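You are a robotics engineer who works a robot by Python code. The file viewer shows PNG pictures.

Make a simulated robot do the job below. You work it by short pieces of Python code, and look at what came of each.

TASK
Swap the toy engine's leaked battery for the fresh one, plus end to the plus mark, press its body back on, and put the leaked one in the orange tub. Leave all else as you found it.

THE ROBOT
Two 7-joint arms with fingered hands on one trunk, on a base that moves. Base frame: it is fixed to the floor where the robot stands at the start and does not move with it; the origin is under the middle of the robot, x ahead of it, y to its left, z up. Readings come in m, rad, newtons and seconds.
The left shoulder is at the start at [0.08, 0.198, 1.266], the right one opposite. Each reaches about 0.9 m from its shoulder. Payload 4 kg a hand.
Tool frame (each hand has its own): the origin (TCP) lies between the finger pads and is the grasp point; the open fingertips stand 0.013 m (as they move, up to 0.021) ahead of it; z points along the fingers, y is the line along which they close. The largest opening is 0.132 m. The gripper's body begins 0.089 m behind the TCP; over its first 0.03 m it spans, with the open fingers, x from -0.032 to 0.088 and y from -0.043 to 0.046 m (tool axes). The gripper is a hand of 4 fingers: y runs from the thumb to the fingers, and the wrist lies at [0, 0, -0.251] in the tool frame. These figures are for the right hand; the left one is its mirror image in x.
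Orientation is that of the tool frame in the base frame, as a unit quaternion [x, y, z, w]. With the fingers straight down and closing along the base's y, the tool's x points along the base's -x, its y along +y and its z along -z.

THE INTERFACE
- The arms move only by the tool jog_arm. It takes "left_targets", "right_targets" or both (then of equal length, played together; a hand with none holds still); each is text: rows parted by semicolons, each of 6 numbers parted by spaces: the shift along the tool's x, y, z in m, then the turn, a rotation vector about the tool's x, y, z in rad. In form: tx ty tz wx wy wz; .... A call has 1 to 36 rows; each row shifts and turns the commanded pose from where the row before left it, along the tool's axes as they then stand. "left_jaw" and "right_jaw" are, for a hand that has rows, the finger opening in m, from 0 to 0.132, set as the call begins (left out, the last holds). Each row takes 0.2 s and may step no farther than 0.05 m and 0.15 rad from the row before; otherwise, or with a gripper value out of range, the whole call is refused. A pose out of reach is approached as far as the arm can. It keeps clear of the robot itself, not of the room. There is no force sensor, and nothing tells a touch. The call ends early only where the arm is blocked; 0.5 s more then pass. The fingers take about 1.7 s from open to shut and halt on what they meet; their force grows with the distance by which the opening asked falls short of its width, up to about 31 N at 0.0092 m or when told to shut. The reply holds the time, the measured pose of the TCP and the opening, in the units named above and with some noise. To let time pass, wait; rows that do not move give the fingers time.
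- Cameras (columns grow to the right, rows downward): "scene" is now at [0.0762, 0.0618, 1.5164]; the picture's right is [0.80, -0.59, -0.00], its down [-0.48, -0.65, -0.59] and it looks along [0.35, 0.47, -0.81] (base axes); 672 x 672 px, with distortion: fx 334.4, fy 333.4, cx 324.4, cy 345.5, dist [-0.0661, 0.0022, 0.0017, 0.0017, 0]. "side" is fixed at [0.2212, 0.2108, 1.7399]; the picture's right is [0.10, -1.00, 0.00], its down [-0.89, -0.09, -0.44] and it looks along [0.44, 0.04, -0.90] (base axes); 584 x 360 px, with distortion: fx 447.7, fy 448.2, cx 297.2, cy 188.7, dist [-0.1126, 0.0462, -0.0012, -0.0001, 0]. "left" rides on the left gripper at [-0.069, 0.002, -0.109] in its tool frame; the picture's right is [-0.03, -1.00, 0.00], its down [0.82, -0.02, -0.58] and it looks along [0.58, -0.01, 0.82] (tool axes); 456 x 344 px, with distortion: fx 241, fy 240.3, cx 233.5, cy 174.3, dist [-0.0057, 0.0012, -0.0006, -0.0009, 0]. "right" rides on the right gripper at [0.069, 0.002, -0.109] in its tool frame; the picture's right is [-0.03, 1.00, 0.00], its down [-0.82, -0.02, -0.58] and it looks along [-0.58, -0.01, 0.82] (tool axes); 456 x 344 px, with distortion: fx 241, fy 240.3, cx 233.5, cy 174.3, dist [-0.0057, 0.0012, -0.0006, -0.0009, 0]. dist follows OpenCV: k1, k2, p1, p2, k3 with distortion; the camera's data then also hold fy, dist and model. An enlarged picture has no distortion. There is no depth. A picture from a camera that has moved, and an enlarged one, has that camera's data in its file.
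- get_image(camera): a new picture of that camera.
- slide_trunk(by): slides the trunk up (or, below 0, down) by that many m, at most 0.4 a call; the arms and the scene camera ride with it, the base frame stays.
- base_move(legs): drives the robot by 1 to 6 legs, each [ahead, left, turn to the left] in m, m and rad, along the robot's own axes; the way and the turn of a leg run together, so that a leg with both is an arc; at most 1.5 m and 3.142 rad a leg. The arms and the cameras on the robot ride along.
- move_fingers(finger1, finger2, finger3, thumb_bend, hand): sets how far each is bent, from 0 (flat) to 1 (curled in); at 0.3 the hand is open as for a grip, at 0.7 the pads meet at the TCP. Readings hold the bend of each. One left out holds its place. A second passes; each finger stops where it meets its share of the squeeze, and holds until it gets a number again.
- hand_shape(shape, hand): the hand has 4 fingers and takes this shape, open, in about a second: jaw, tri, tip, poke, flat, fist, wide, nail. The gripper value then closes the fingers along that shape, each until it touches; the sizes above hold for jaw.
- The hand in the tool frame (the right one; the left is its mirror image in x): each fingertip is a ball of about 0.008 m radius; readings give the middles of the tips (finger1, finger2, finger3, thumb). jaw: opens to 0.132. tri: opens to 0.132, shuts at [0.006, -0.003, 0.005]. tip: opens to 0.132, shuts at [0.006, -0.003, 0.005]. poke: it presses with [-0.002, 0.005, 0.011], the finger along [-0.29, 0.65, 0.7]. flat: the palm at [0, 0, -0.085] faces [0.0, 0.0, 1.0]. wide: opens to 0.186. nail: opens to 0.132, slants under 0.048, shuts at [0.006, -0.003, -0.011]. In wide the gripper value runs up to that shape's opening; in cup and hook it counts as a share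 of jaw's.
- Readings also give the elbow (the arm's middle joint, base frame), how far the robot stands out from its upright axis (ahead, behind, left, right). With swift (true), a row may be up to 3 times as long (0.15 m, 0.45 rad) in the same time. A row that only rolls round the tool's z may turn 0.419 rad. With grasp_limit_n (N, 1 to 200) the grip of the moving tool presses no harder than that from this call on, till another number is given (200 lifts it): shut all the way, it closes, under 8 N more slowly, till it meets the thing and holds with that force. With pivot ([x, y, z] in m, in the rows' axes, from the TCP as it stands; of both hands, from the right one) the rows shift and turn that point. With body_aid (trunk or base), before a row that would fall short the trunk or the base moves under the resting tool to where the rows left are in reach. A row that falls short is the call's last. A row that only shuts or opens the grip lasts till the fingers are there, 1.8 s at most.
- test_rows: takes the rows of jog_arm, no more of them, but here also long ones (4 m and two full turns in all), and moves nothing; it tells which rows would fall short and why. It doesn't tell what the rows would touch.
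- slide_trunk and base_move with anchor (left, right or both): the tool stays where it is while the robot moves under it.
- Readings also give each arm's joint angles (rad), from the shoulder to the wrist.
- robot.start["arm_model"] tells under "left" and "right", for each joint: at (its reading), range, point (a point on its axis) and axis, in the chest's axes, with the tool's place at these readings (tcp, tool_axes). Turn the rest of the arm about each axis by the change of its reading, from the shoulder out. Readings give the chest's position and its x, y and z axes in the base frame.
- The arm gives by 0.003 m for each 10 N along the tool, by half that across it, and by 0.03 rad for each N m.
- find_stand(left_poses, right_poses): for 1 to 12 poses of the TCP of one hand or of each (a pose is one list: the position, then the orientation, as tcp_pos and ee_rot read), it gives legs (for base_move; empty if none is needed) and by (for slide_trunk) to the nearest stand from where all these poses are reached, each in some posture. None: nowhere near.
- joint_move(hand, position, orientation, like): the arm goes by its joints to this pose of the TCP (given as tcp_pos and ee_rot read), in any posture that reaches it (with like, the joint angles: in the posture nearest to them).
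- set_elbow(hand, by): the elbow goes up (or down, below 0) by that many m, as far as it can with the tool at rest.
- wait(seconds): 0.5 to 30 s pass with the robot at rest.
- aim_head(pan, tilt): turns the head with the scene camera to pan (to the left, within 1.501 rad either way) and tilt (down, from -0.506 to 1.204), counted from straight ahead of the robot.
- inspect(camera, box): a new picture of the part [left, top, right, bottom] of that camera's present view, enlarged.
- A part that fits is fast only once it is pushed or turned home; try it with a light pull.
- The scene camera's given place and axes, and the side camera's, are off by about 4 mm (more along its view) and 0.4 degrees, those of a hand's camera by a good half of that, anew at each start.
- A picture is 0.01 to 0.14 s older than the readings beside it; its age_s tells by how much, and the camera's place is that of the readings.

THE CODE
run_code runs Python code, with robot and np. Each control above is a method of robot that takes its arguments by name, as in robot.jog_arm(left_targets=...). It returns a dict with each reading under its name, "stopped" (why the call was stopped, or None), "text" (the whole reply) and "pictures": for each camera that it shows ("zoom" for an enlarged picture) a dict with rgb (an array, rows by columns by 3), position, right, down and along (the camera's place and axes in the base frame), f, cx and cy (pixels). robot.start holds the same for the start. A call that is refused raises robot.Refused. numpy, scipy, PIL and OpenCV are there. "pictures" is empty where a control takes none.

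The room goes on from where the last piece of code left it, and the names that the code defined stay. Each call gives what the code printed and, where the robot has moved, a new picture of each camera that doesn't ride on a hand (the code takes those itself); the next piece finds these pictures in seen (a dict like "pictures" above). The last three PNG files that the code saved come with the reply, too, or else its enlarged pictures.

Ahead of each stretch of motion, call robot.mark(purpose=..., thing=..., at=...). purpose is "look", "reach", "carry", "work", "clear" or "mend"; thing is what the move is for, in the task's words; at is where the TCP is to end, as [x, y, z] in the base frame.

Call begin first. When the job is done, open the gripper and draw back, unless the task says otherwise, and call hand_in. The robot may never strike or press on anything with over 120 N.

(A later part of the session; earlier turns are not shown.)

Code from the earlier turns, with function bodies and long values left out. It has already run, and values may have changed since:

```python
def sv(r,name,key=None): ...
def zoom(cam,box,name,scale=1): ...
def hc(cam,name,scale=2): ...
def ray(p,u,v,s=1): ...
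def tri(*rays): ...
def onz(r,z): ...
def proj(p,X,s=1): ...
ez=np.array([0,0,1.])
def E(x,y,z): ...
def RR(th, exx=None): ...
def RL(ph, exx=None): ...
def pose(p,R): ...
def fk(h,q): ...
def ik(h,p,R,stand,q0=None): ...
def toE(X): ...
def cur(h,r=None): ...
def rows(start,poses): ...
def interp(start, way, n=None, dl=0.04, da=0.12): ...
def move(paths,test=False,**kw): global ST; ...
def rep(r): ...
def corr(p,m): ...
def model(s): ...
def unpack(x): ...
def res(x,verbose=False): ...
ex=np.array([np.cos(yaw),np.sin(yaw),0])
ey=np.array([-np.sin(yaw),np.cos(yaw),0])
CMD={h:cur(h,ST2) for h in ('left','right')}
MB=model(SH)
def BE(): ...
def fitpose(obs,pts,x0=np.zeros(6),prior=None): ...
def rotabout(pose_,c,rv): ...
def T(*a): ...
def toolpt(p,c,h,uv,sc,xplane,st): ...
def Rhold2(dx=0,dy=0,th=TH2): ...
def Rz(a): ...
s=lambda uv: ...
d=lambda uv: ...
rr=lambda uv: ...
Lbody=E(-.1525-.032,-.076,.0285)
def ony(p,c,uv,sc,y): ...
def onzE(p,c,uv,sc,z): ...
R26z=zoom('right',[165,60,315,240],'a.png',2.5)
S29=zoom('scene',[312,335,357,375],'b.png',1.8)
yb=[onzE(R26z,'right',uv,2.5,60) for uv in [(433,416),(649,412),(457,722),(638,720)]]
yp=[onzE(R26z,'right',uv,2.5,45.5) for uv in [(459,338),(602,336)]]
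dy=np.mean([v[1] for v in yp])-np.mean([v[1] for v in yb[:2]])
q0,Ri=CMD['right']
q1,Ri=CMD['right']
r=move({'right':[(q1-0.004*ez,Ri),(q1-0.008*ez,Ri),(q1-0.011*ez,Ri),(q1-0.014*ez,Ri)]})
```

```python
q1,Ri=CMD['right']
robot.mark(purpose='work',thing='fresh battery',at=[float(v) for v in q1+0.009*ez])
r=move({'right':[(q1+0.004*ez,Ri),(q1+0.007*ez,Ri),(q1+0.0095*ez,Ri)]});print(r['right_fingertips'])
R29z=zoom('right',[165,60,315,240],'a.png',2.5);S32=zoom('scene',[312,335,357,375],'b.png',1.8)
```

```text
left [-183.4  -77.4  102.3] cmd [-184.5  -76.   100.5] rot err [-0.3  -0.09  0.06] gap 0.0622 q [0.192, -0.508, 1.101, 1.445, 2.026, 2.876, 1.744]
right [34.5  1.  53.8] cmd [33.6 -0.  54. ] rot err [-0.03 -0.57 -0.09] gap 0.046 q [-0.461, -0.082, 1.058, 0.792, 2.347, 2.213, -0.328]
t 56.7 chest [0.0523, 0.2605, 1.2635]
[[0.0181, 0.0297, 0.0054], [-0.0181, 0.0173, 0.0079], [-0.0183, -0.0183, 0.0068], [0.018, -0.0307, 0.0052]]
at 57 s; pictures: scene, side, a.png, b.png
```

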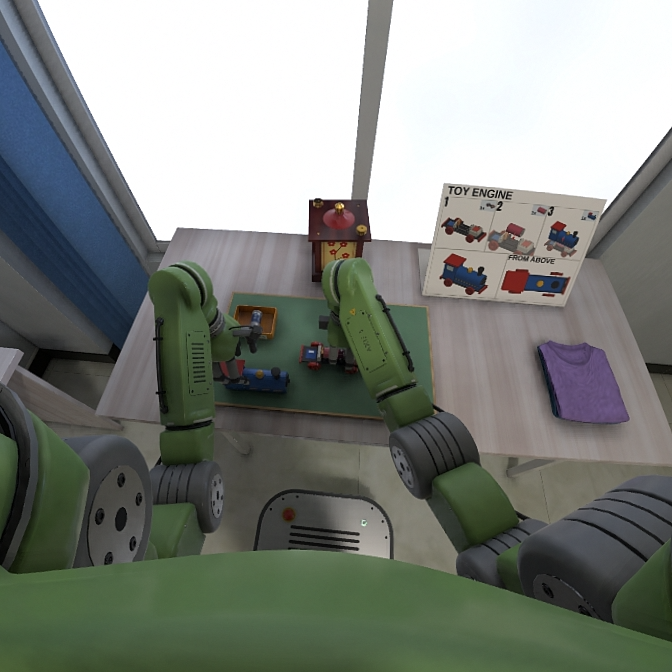

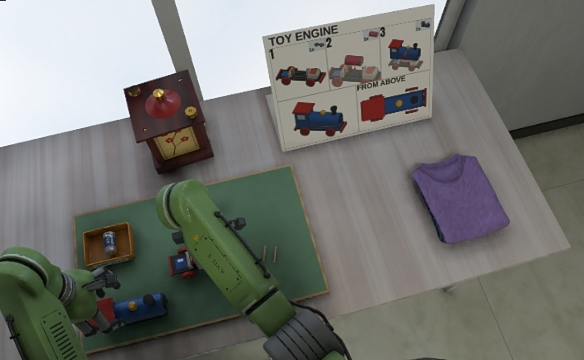

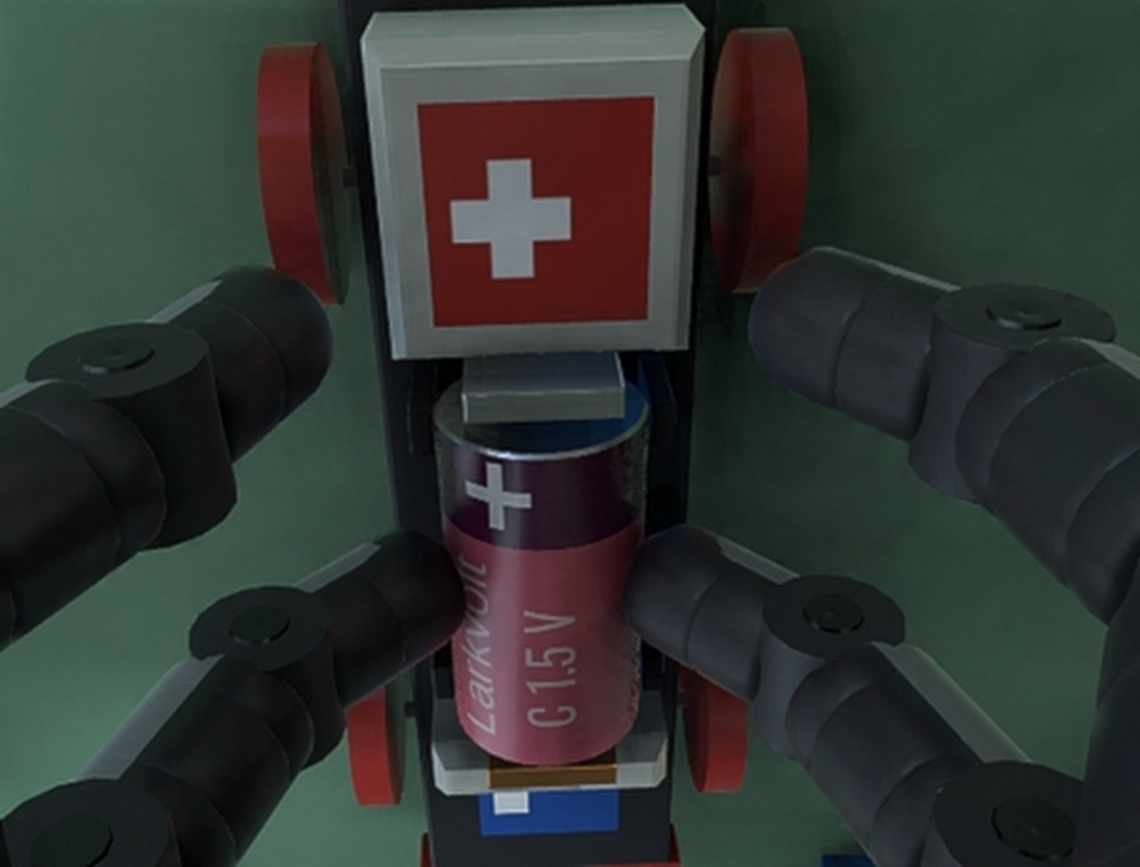

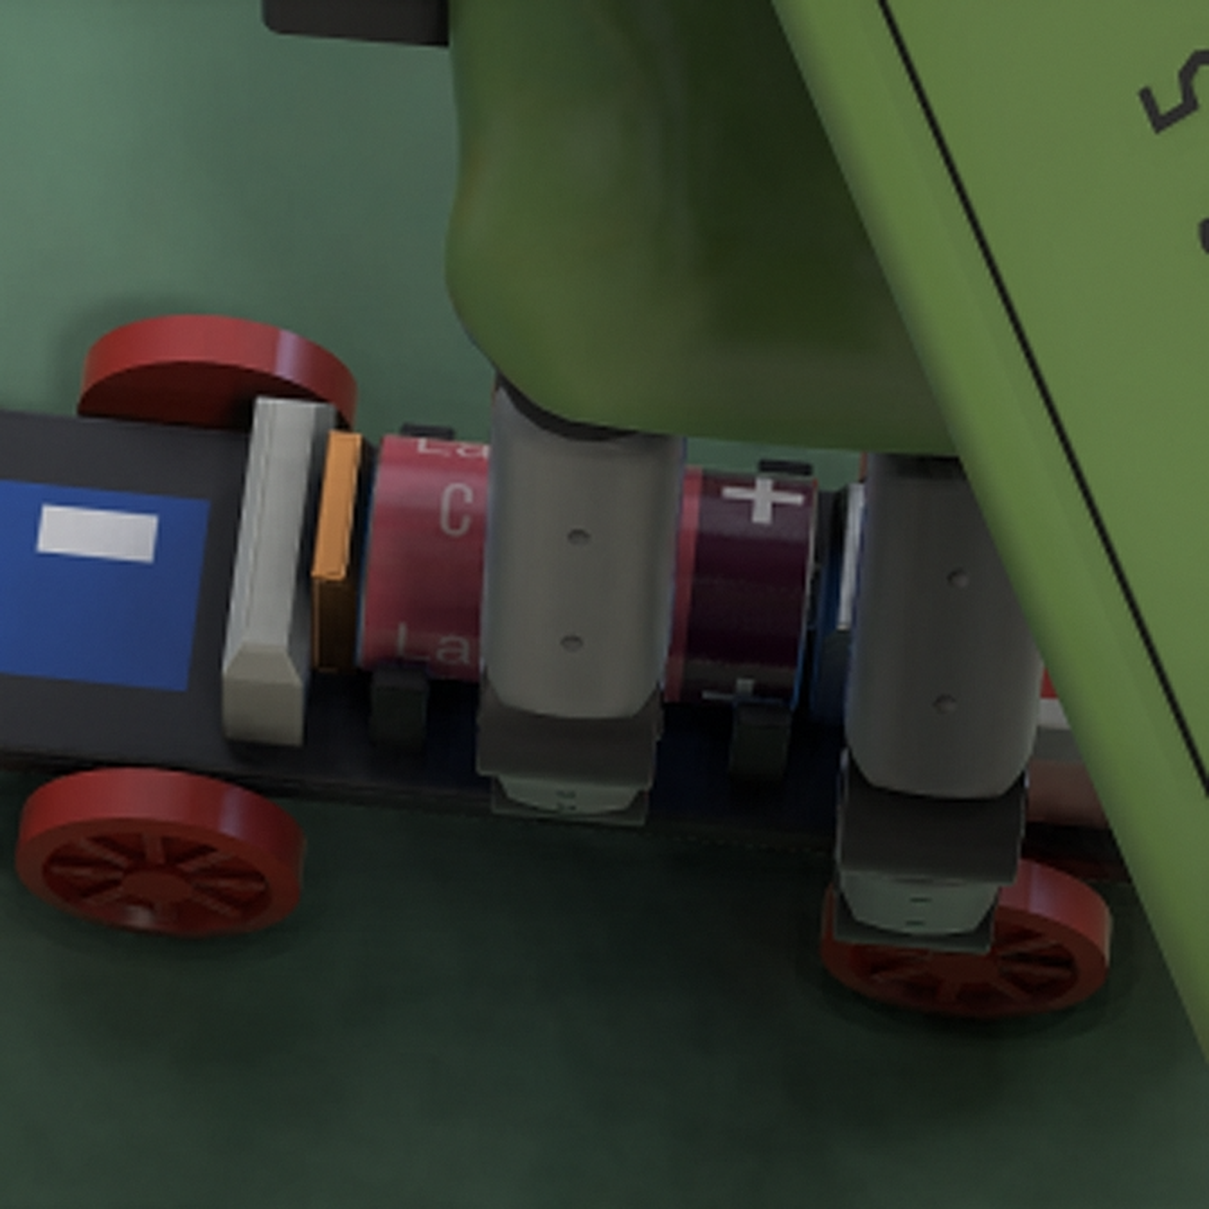

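```python
q1,Ri=CMD['right']
qe=q1-0.028*ex-0.0062*ez
robot.mark(purpose='mend',thing="toy engine's chassis",at=[float(v) for v in qe])
r=move({'right':[(q1-0.003*ex+0.0025*ez,Ri),(q1-0.014*ex+0.003*ez,Ri),(q1-0.025*ex+0.002*ez,Ri),(q1-0.028*ex-0.002*ez,Ri),(qe,Ri)]})
robot.mark(purpose='clear',thing='fresh battery',at=[float(v) for v in E(.15,0,.1)])
r=robot.move_fingers(finger2=0.55,finger3=0.55,hand='right');ST=r;print(r['right_fingertips'])
robot.mark(purpose='reach',thing="toy engine's body",at=[float(v) for v in Lbody])
r=robot.hand_shape(shape='jaw',hand='left');ST=r;rep(r);print(r['left_fingertips'],r['right_fingertips'])
R30z=zoom('right',[165,60,315,240],'a.png',2.5);L30z=zoom('left',[130,0,340,290],'b.png',3)
```

```text
left [-183.3  -78.1  102.8] cmd [-184.5  -76.   100.5] rot err [-0.14 -0.12  0.07] gap 0.0622 q [0.192, -0.506, 1.098, 1.445, 2.026, 2.876, 1.744]
right [ 4.4  1.3 51.2] cmd [ 5.6 -0.  47.8] rot err [ 0.32 -0.47 -0.09] gap 0.046 q [-0.517, -0.005, 0.995, 0.766, 2.367, 2.187, -0.257]
t 57.9 chest [0.0516, 0.2613, 1.2625]
[[0.0181, 0.0297, 0.0054], [-0.0182, 0.0336, 0.0049], [-0.0183, -0.033, 0.0058], [0.018, -0.0307, 0.0052]]
left [-183.6  -77.4  102.4] cmd [-184.5  -76.   100.5] rot err [-0.3  -0.09  0.06] gap 0.1239 q [0.192, -0.506, 1.1, 1.445, 2.026, 2.876, 1.744]
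right [ 5.5  1.2 47.5] cmd [ 5.6 -0.  47.8] rot err [ 0.1  -0.35 -0.09] gap 0.046 q [-0.511, -0.01, 0.988, 0.771, 2.374, 2.176, -0.253]
t 60.3 chest [0.0529, 0.2619, 1.2629]
[[-0.0179, 0.0732, 0.0061], [0.0176, 0.0729, 0.0052], [0.0175, -0.0731, 0.0046], [-0.0186, -0.0725, 0.0057]] [[0.0181, 0.0297, 0.0054], [-0.0182, 0.0336, 0.0049], [-0.0183, -0.033, 0.0058], [0.018, -0.0307, 0.0052]]
at 60 s; pictures: scene, side, a.png, b.png
```

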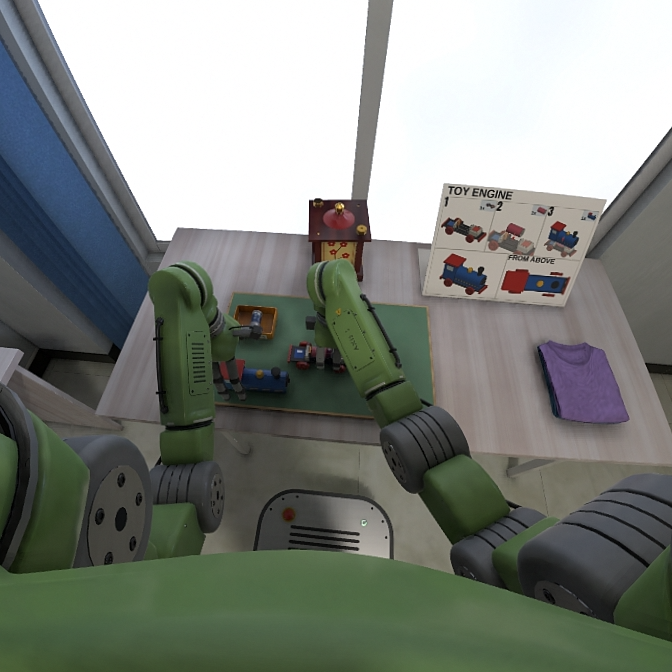

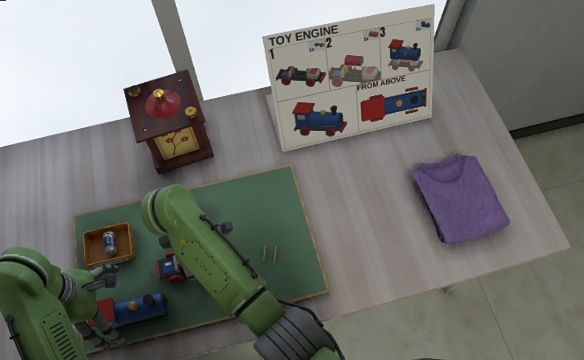

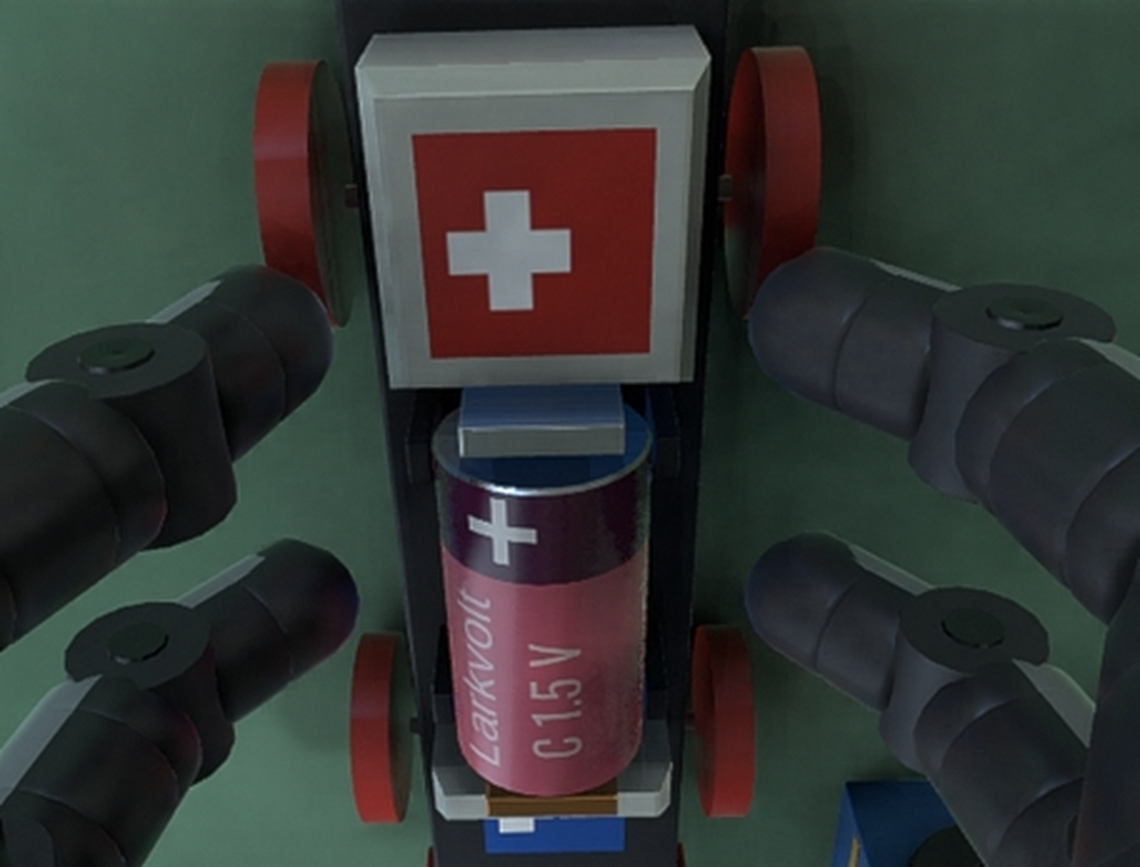

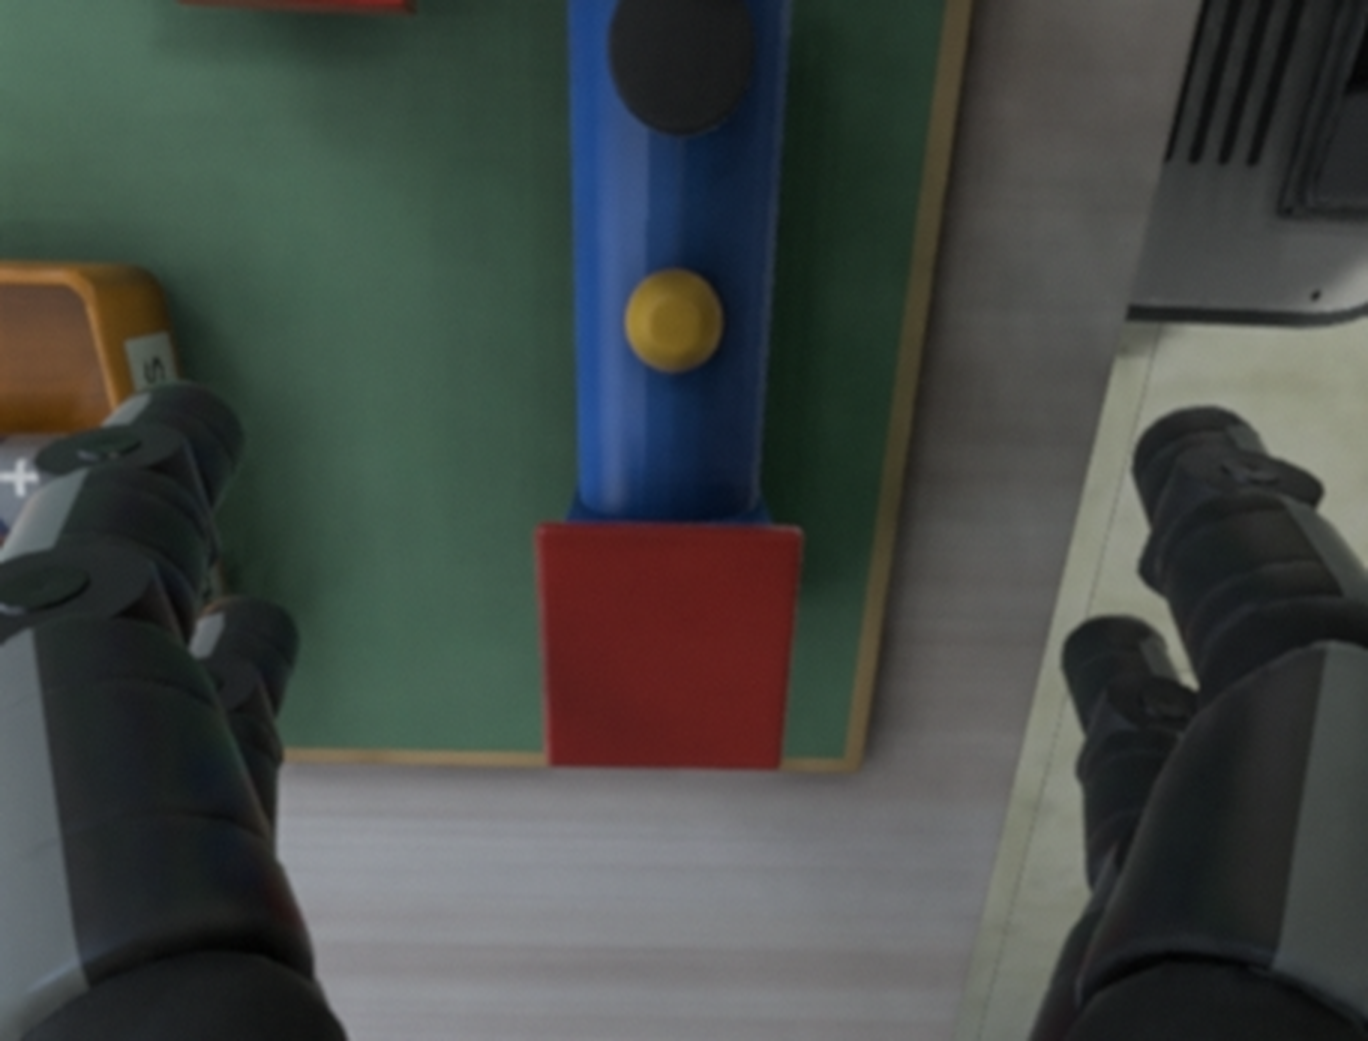

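```python
ob=[(L30z,3,'left',k,v) for k,v in {'chim':(682,45),'dome':(674,322),'roof far front':(537,525),'roof near front':(802,530),'roof far rear':(549,767),'roof near rear':(780,770)}.items()]
xb2=fitpose(ob,MB,x0=np.array([-152,-76,-23.5,0,0,0.]),prior=np.array([0,0,2,10,10,0]))
offL=cur('left')[0]-CMD['left'][0]
exb=Rz(xb2[5])@ex;Rlb=RL(10,exb)
Lbody=E(xb2[0]/1000,xb2[1]/1000,0)-0.032*exb+0.0275*ez+0.0008*ey
print(toE(Lbody),offL)
Lc=Lbody-0.6*offL
pl=interp(CMD['left'],([Lc+0.04*ez,Lc],Rlb),n=6)
q0,Ri=CMD['right']
Rw=E(.14,0,.075)
pr=[(q0+0.025*ez,Ri)]+interp((q0+0.025*ez,Ri),([q0+0.06*ez+0.02*ex,Rw+0.02*ez-0.04*ex,Rw],RR(22)),n=5)
robot.mark(purpose='reach',thing="toy engine's body",at=[float(v) for v in Lbody])
r=move({'left':pl,'right':pr},left_jaw=0.072,right_jaw=0.10);print(r['left_fingertips'])
L31=hc('left','a.png');R31z=zoom('right',[160,130,320,260],'b.png',2.5);S33=zoom('scene',[282,325,367,385],'c.png',1.8)
```

```text
pose mm/deg [-152.7   -74.31  -23.71    0.     -0.01    0.13] res [-0.1 -0.8  0.1 -0.1 -0.1  0.1  0.2  0.2 -0.3  0.3  0.2  0.4 -0.   0.
 -0.4  0.  -0.1  0. ]
[-184.7  -73.6   27.5] [-0.001  -0.0014  0.0019]
left [-184.6  -76.2   28.8] cmd [-185.3  -72.7   26.4] rot err [-0.3  -0.09  0.08] gap 0.0704 q [0.194, -0.365, 0.726, 1.536, 2.34, 2.501, 2.04]
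right [139.5   2.9  75.5] cmd [140.   0.  75.] rot err [ 0.27 -0.09 -0.1 ] gap 0.0987 q [0.003, -0.281, 1.133, 0.963, 2.721, 2.257, -0.735]
t 62.2 chest [0.0525, 0.2619, 1.2651]
[[-0.0178, 0.042, 0.0065], [0.0178, 0.0428, 0.0055], [0.0187, -0.0419, 0.0051], [-0.0186, -0.0433, 0.0062]]
at 62 s; pictures: scene, side, a.png, b.png, c.png
```

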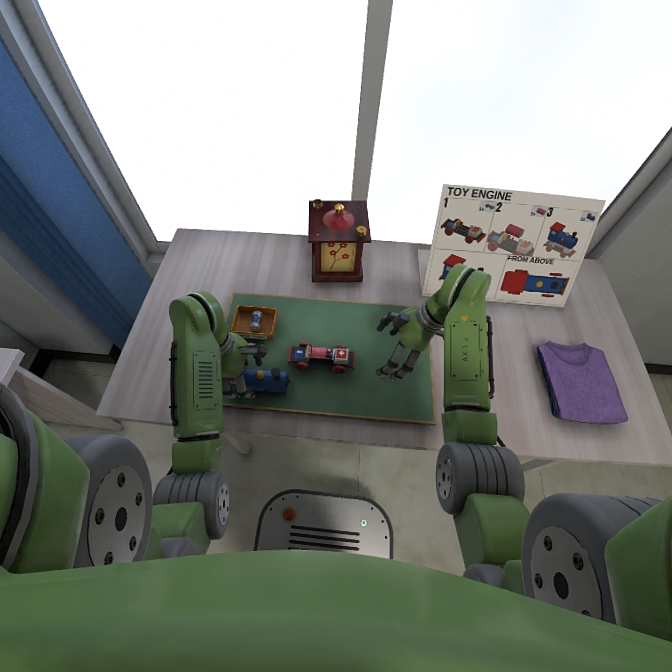

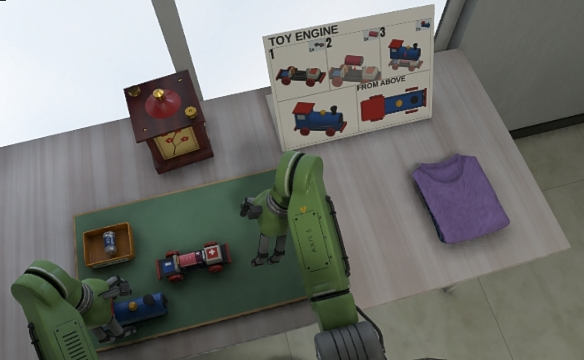

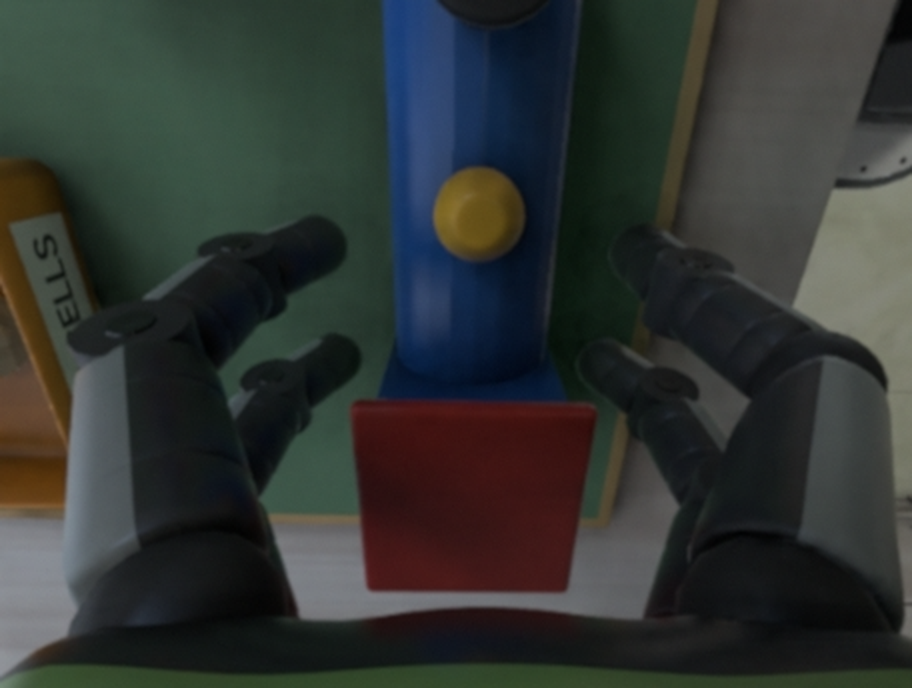

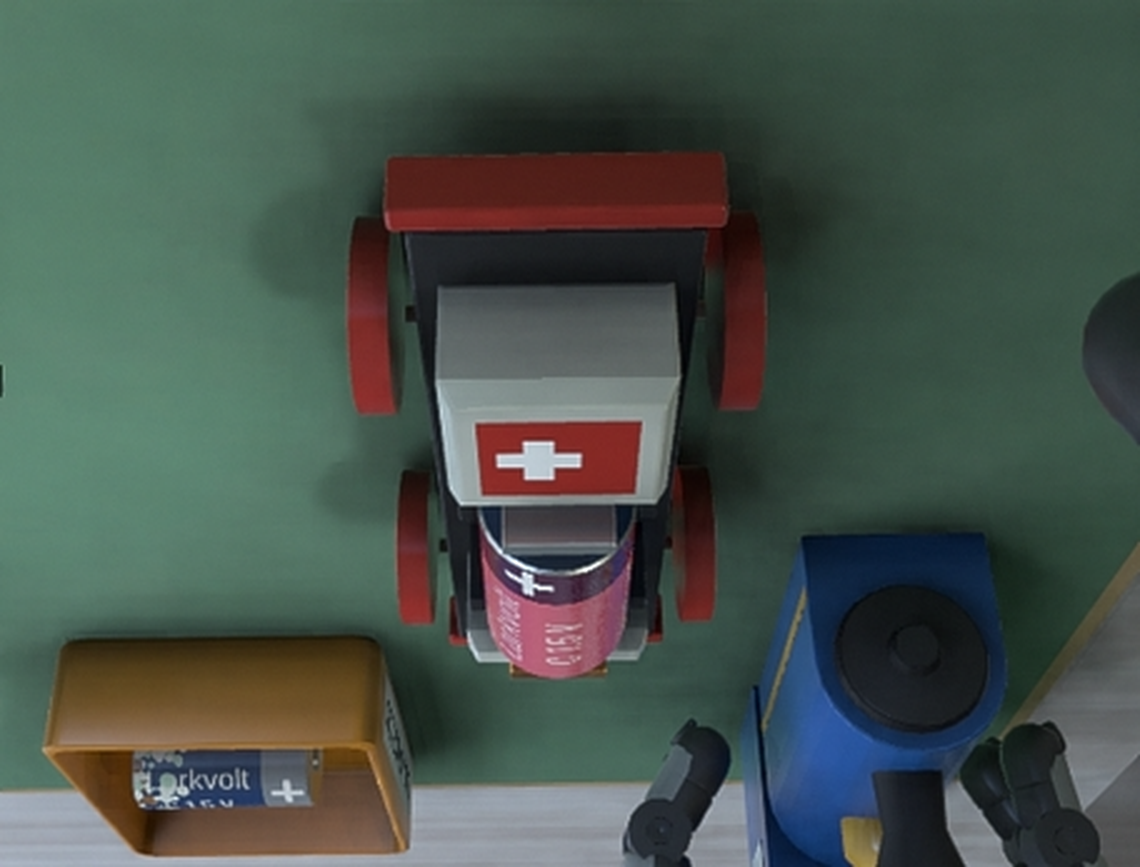

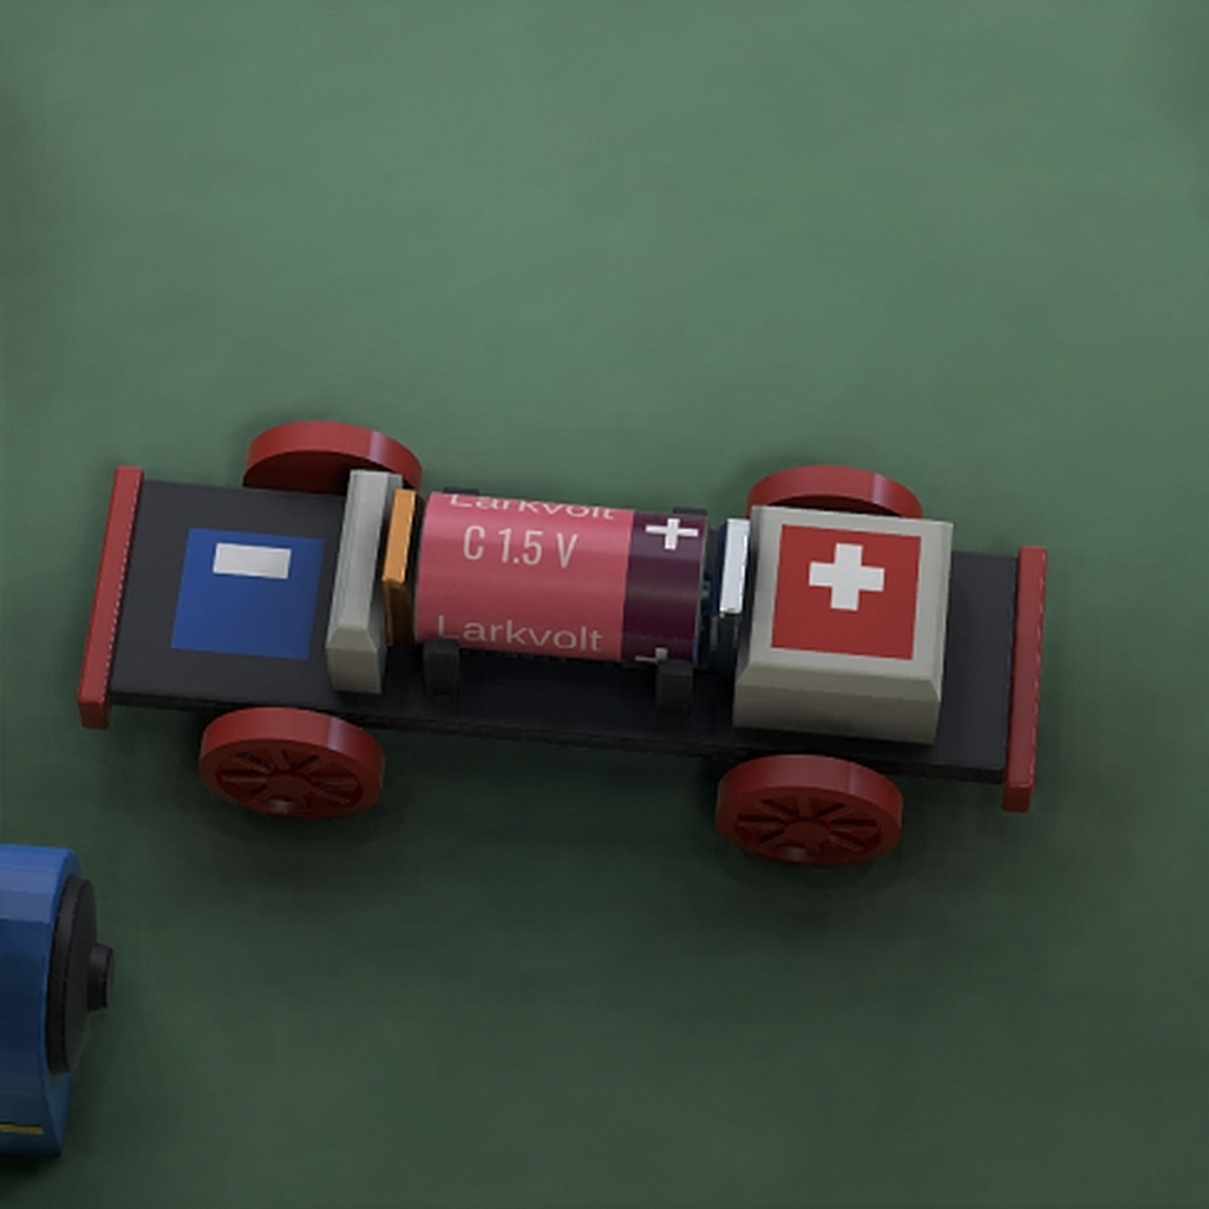

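```python
D14=zoom('side',[143,228,240,288],'a.png',2)
r=move({'left':[CMD['left']]},left_jaw=0.0);print(r['left_fingertips'])
L32=hc('left','b.png')
ST5=r
```

```text
left [-184.5  -76.1   28.6] cmd [-185.3  -72.7   26.4] rot err [-0.3  -0.09  0.08] gap 0.0366 q [0.194, -0.365, 0.726, 1.538, 2.34, 2.499, 2.04]
right [139.5   3.1  75.3] cmd [140.   0.  75.] rot err [ 0.15 -0.31 -0.08] gap 0.0987 q [0.002, -0.279, 1.133, 0.963, 2.719, 2.257, -0.733]
t 63.9 chest [0.0528, 0.2619, 1.265]
[[-0.018, 0.0265, 0.005], [0.0181, 0.0262, 0.0056], [0.0179, -0.0265, 0.0049], [-0.0184, -0.025, 0.005]]
at 64 s; pictures: scene, side, a.png, b.png
```

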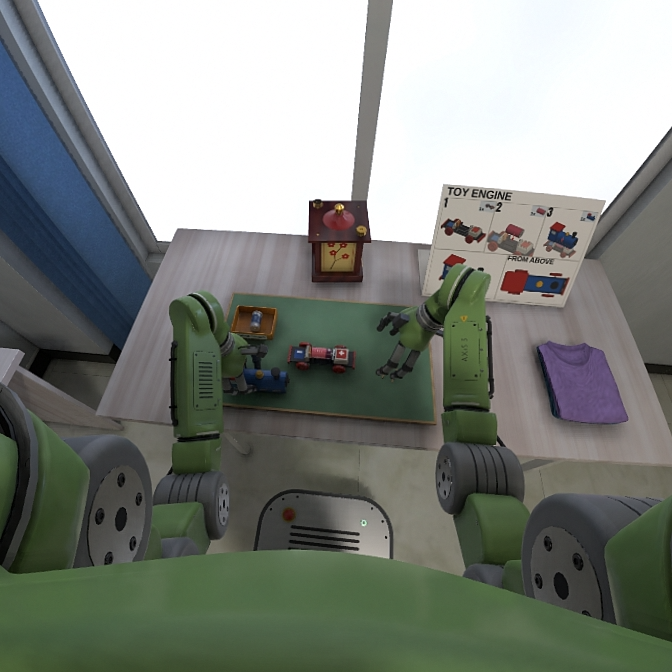

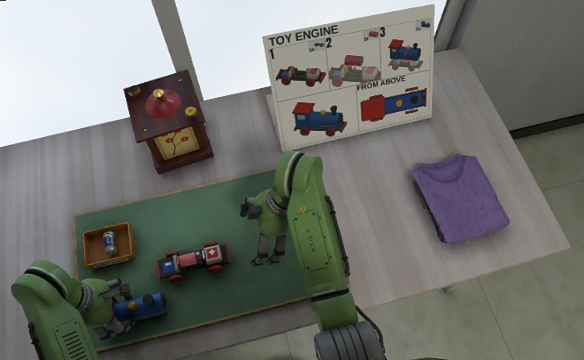

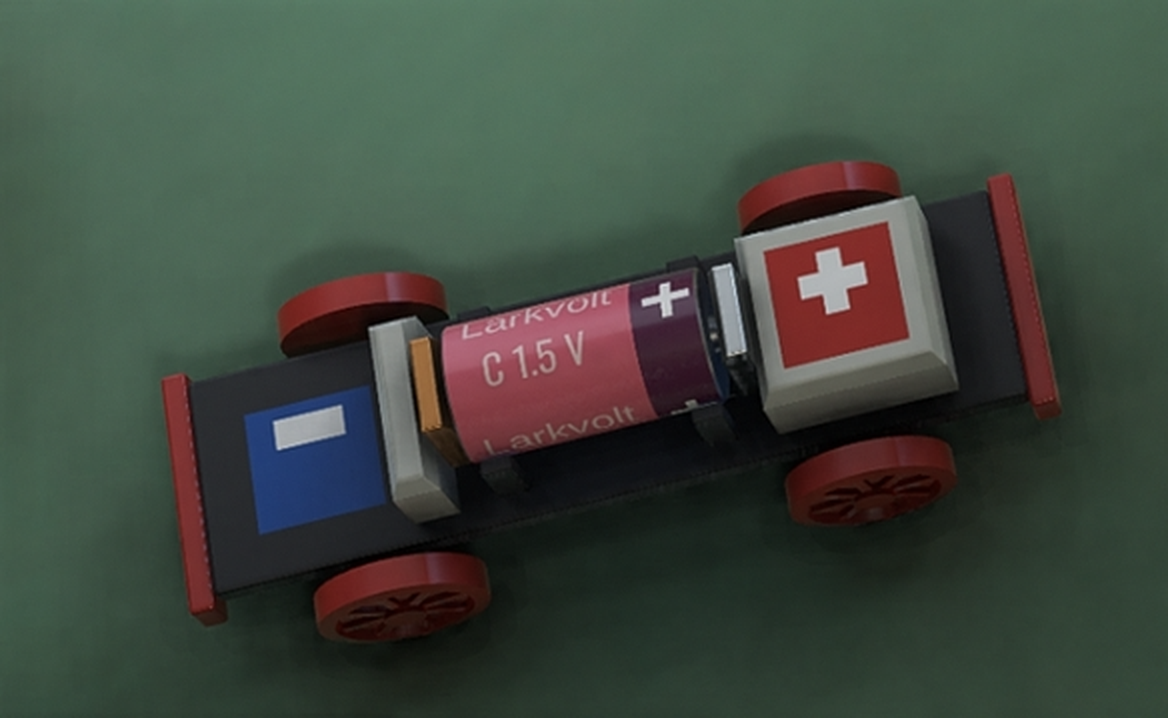

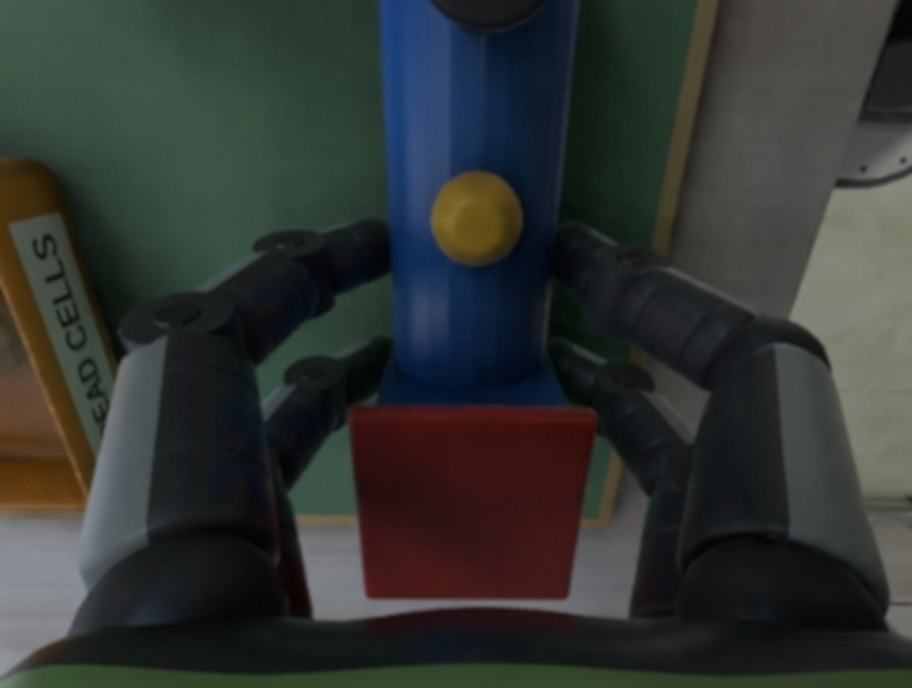

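```python
p0,Rl=CMD['left']
ext=Rz(-0.5)@ex;Rlp=RL(10,ext)
Lseat=E(-.0023,.0017,.0515)-0.0313*ext+0.0015*ey
pl=[(p0+0.015*ez,Rl),(p0+0.040*ez+0.002*ex,Rl)]
pl+=interp(pl[-1],([p0+0.078*ez+0.01*ex,Lseat+0.05*ez-0.04*ex-0.015*ey,Lseat+0.033*ez],Rlp),n=7)
print([toE(p) for p,_ in pl])
robot.mark(purpose='carry',thing="toy engine's body",at=[float(v) for v in Lseat])
r=move({'left':pl});print(r['left_fingertips'])
L33=hc('left','d.png');R33z=zoom('right',[160,130,320,300],'a.png',2.5);S34=zoom('scene',[282,320,367,380],'b.png',1.8);D15=zoom('side',[143,228,240,288],'c.png',2)
```

```text
[array([-185.3,  -72.7,   41.4]), array([-183.3,  -72.7,   66.4]), array([-168. ,  -66. ,   84.7]), array([-146.5,  -54.5,   92.5]), array([-124.2,  -42.3,   95.8]), array([-101.6,  -30. ,   96.4]), array([-78.9, -18. ,  94.9]), array([-56.2,  -6.5,  91.3]), array([-33.6,   3.5,  84.5])]
left [-32.7   0.8  85.8] cmd [-33.6   3.5  84.5] rot err [-0.4   0.1   0.28] gap 0.0366 q [-0.211, 0.005, 0.613, 1.429, 2.194, 2.684, 2.307]
right [139.8   3.1  75.2] cmd [140.   0.  75.] rot err [ 0.15 -0.31 -0.08] gap 0.0987 q [0.002, -0.279, 1.131, 0.977, 2.705, 2.279, -0.742]
t 66.8 chest [0.0531, 0.2605, 1.2605]
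[[-0.018, 0.0265, 0.005], [0.0178, 0.0261, 0.0038], [0.0176, -0.0249, 0.0034], [-0.0181, -0.0245, 0.0039]]
at 67 s; pictures: scene, side, a.png, b.png, c.png
```

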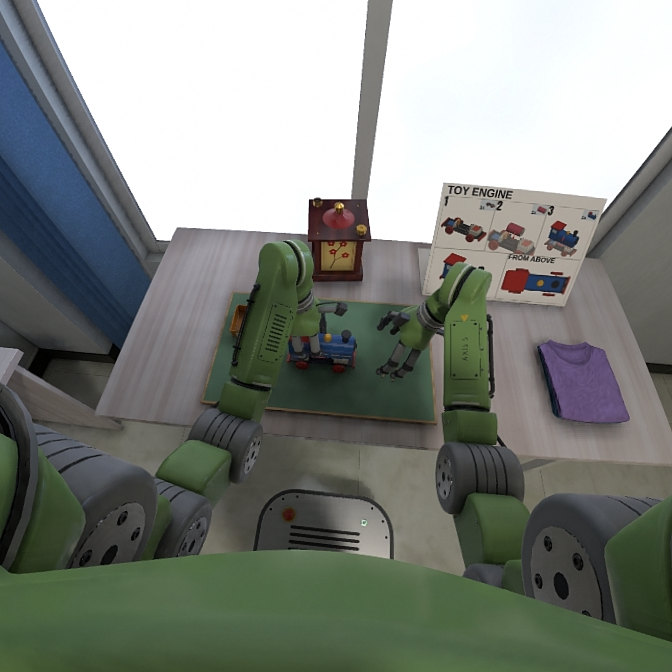

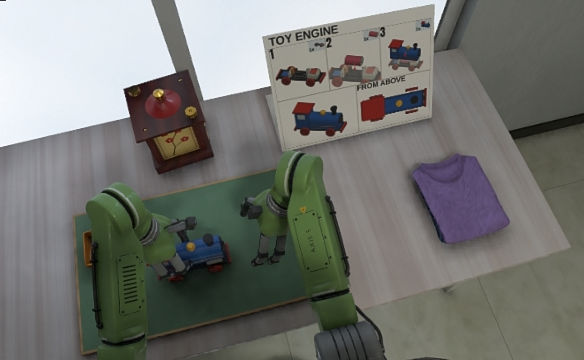

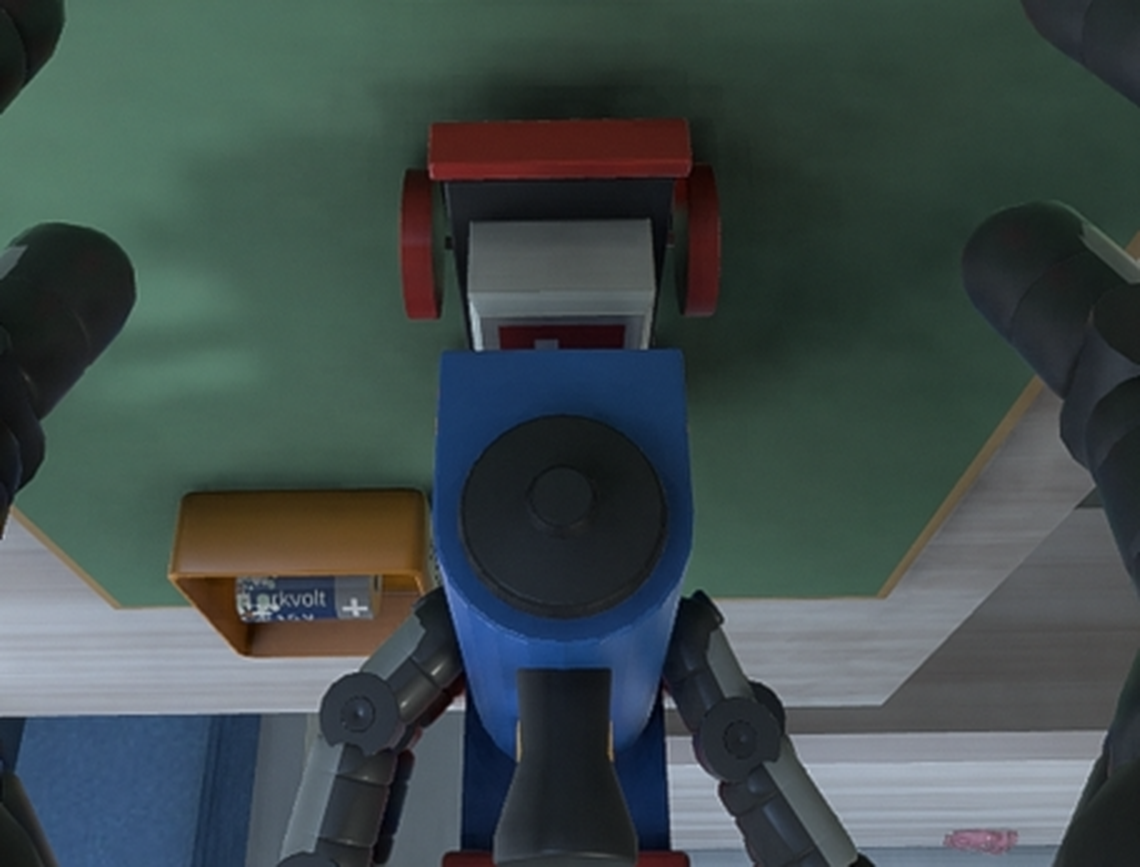

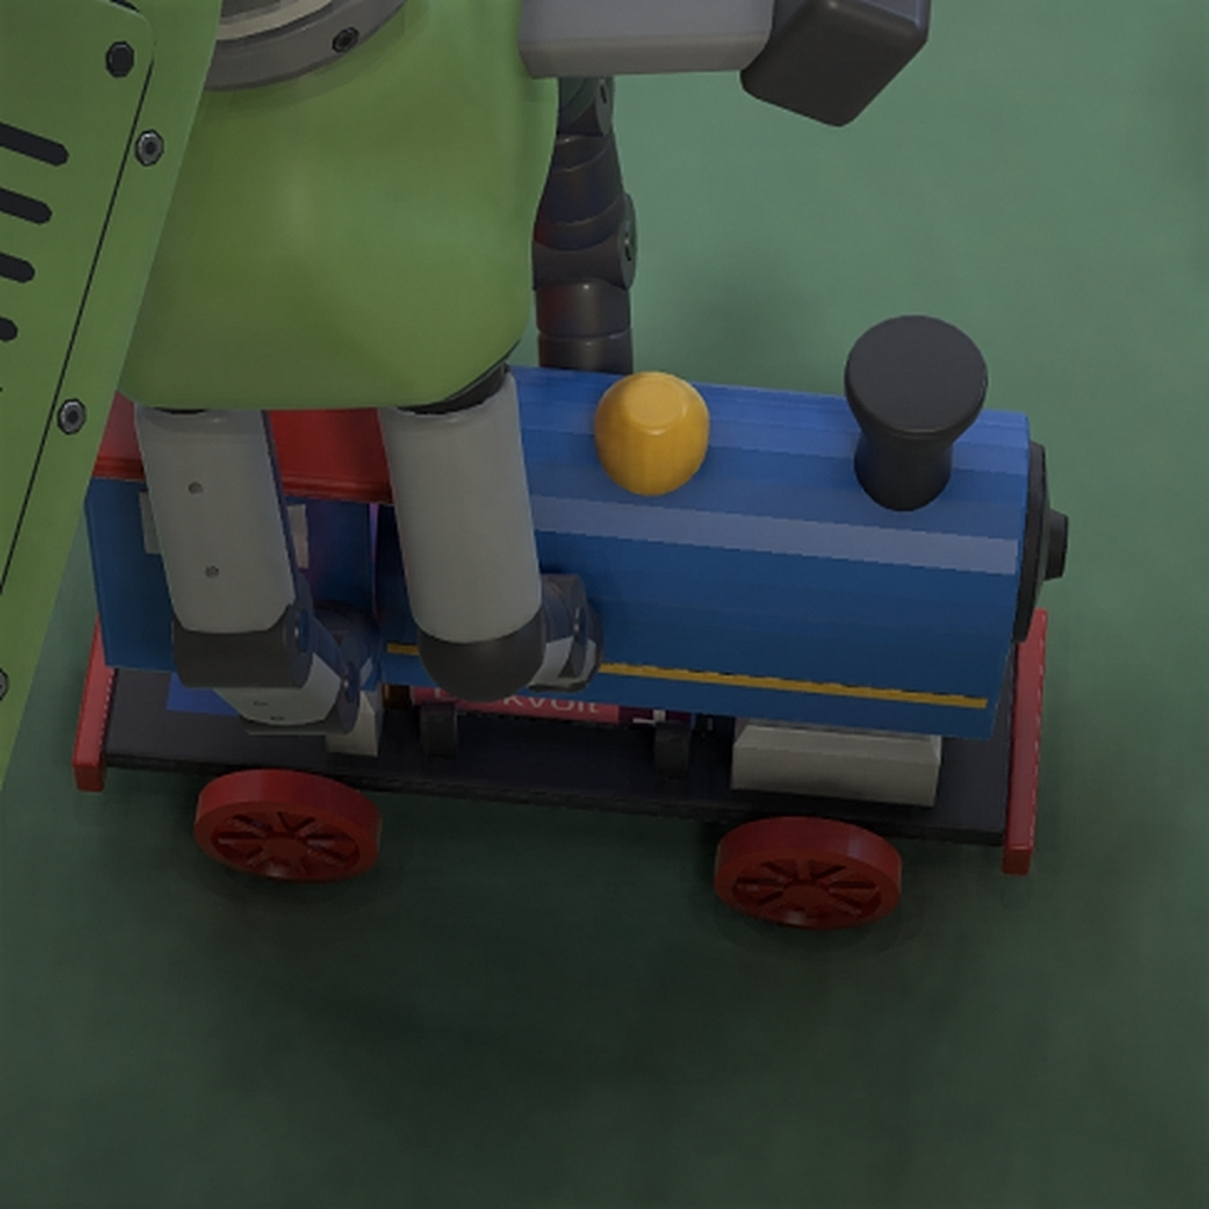

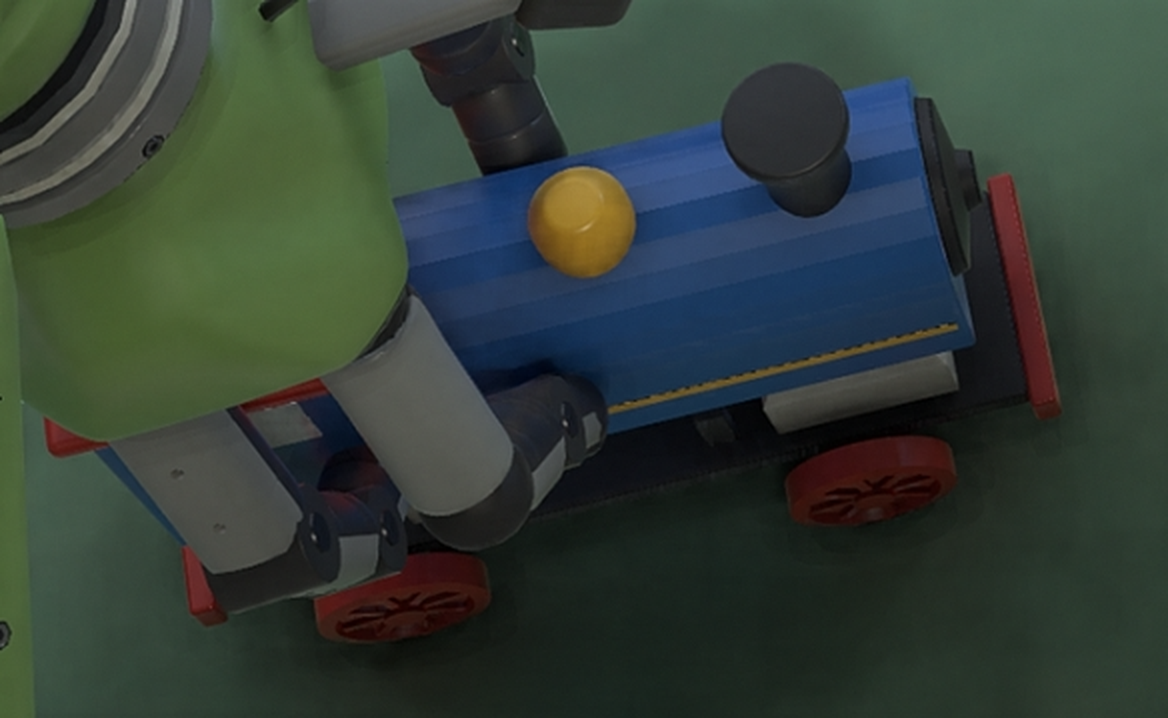

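View /workdir/runs/start0/d.png

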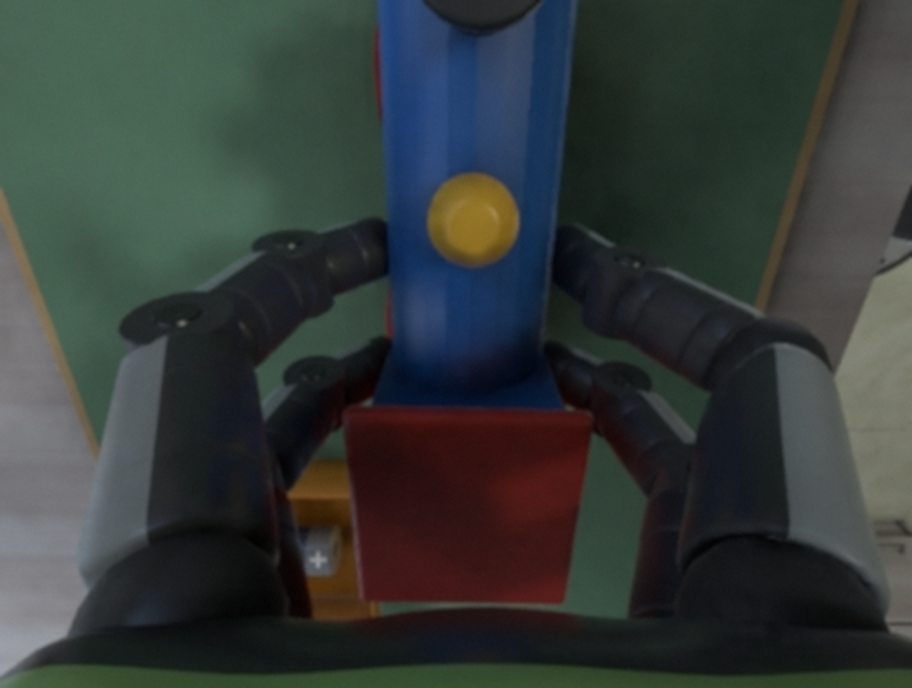

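```python
obb=[(S34,1.8,'scene',k,v) for k,v in {'chim':(916,373),'dome':(657,403),'cab bottom rear':(106,665),'boiler bot front':(992,738),'stripe front':(987,703),'stripe rear':(386,649)}.items()]
obb+=[(D15,2,'side',k,v) for k,v in {'chim':(785,122),'dome':(573,199),'boiler bot front':(974,343),'stripe front':(957,327),'win br':(321,434),'roof near rear':(45,449)}.items()]
obb+=[(R33z,2.5,'right',k,v) for k,v in {'boiler bot front':(683,349),'boiler bot front far':(441,352),'knob':(562,495)}.items()]
obb+=[(L33,2,'left',k,v) for k,v in {'dome':(471,225),'roof far front':(346,410),'roof near front':(592,414),'roof far rear':(361,600),'roof near rear':(565,603)}.items()]
xb=fitpose(obb,MB,x0=np.array([0,0,33,0,0,0.]))
obc=[(S34,1.8,'scene',k,v) for k,v in {'hub rear':(285,847),'hub front':(806,895),'buf far top front':(1047,612),'buf near top front':(1031,848)}.items()]
obc+=[(D15,2,'side',k,v) for k,v in {'hub rear':(402,619),'hub front':(871,503),'buf far top front':(1011,175),'buf near top front':(1060,402)}.items()]
obc+=[(R33z,2.5,'right',k,v) for k,v in {'buf far top front':(428,168),'buf near top front':(692,163),'buf far bot front':(431,124),'buf near bot front':(688,119)}.items()]
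xc=fitpose(obc,MB,prior=np.array([0,0,0,1,1,0]))
print(xb-xc)
```

```text
pose mm/deg [-1.38  0.06 32.33 -1.26  1.02 -0.33] res [-0.1  0.1 -0.4 -0.3  0.4  0.1  0.   0.4  0.   0.2  0.5 -0.2 -0.8 -0.1
 -0.6  1.1  0.1  0.7 -0.3  0.2  0.   0.4  0.7  0.2 -0.6  0.9 -0.5  0.2
 -0.8 -0.3  0.4 -1.2 -1.1 -0.5  0.6  0.1 -0.5 -0.1 -0.1  0.5]
pose mm/deg [-1.64  0.35  0.38 -0.06 -0.15 -0.68] res [ 0.1 -0.2  0.1 -0.2  0.5  0.1  0.6  0.9 -0.   0.3  0.2  0.2 -0.   0.3
 -0.9  0.3 -0.1 -0.6 -0.5 -0.3 -0.3  0.9 -0.4  1.2 -0.   0.   0.  -0.1
 -0.2 -0. ]
[ 0.2587 -0.2886 31.9426 -1.1992  1.1664  0.3442]
at 67 s; pictures: none, as the robot has not moved
```

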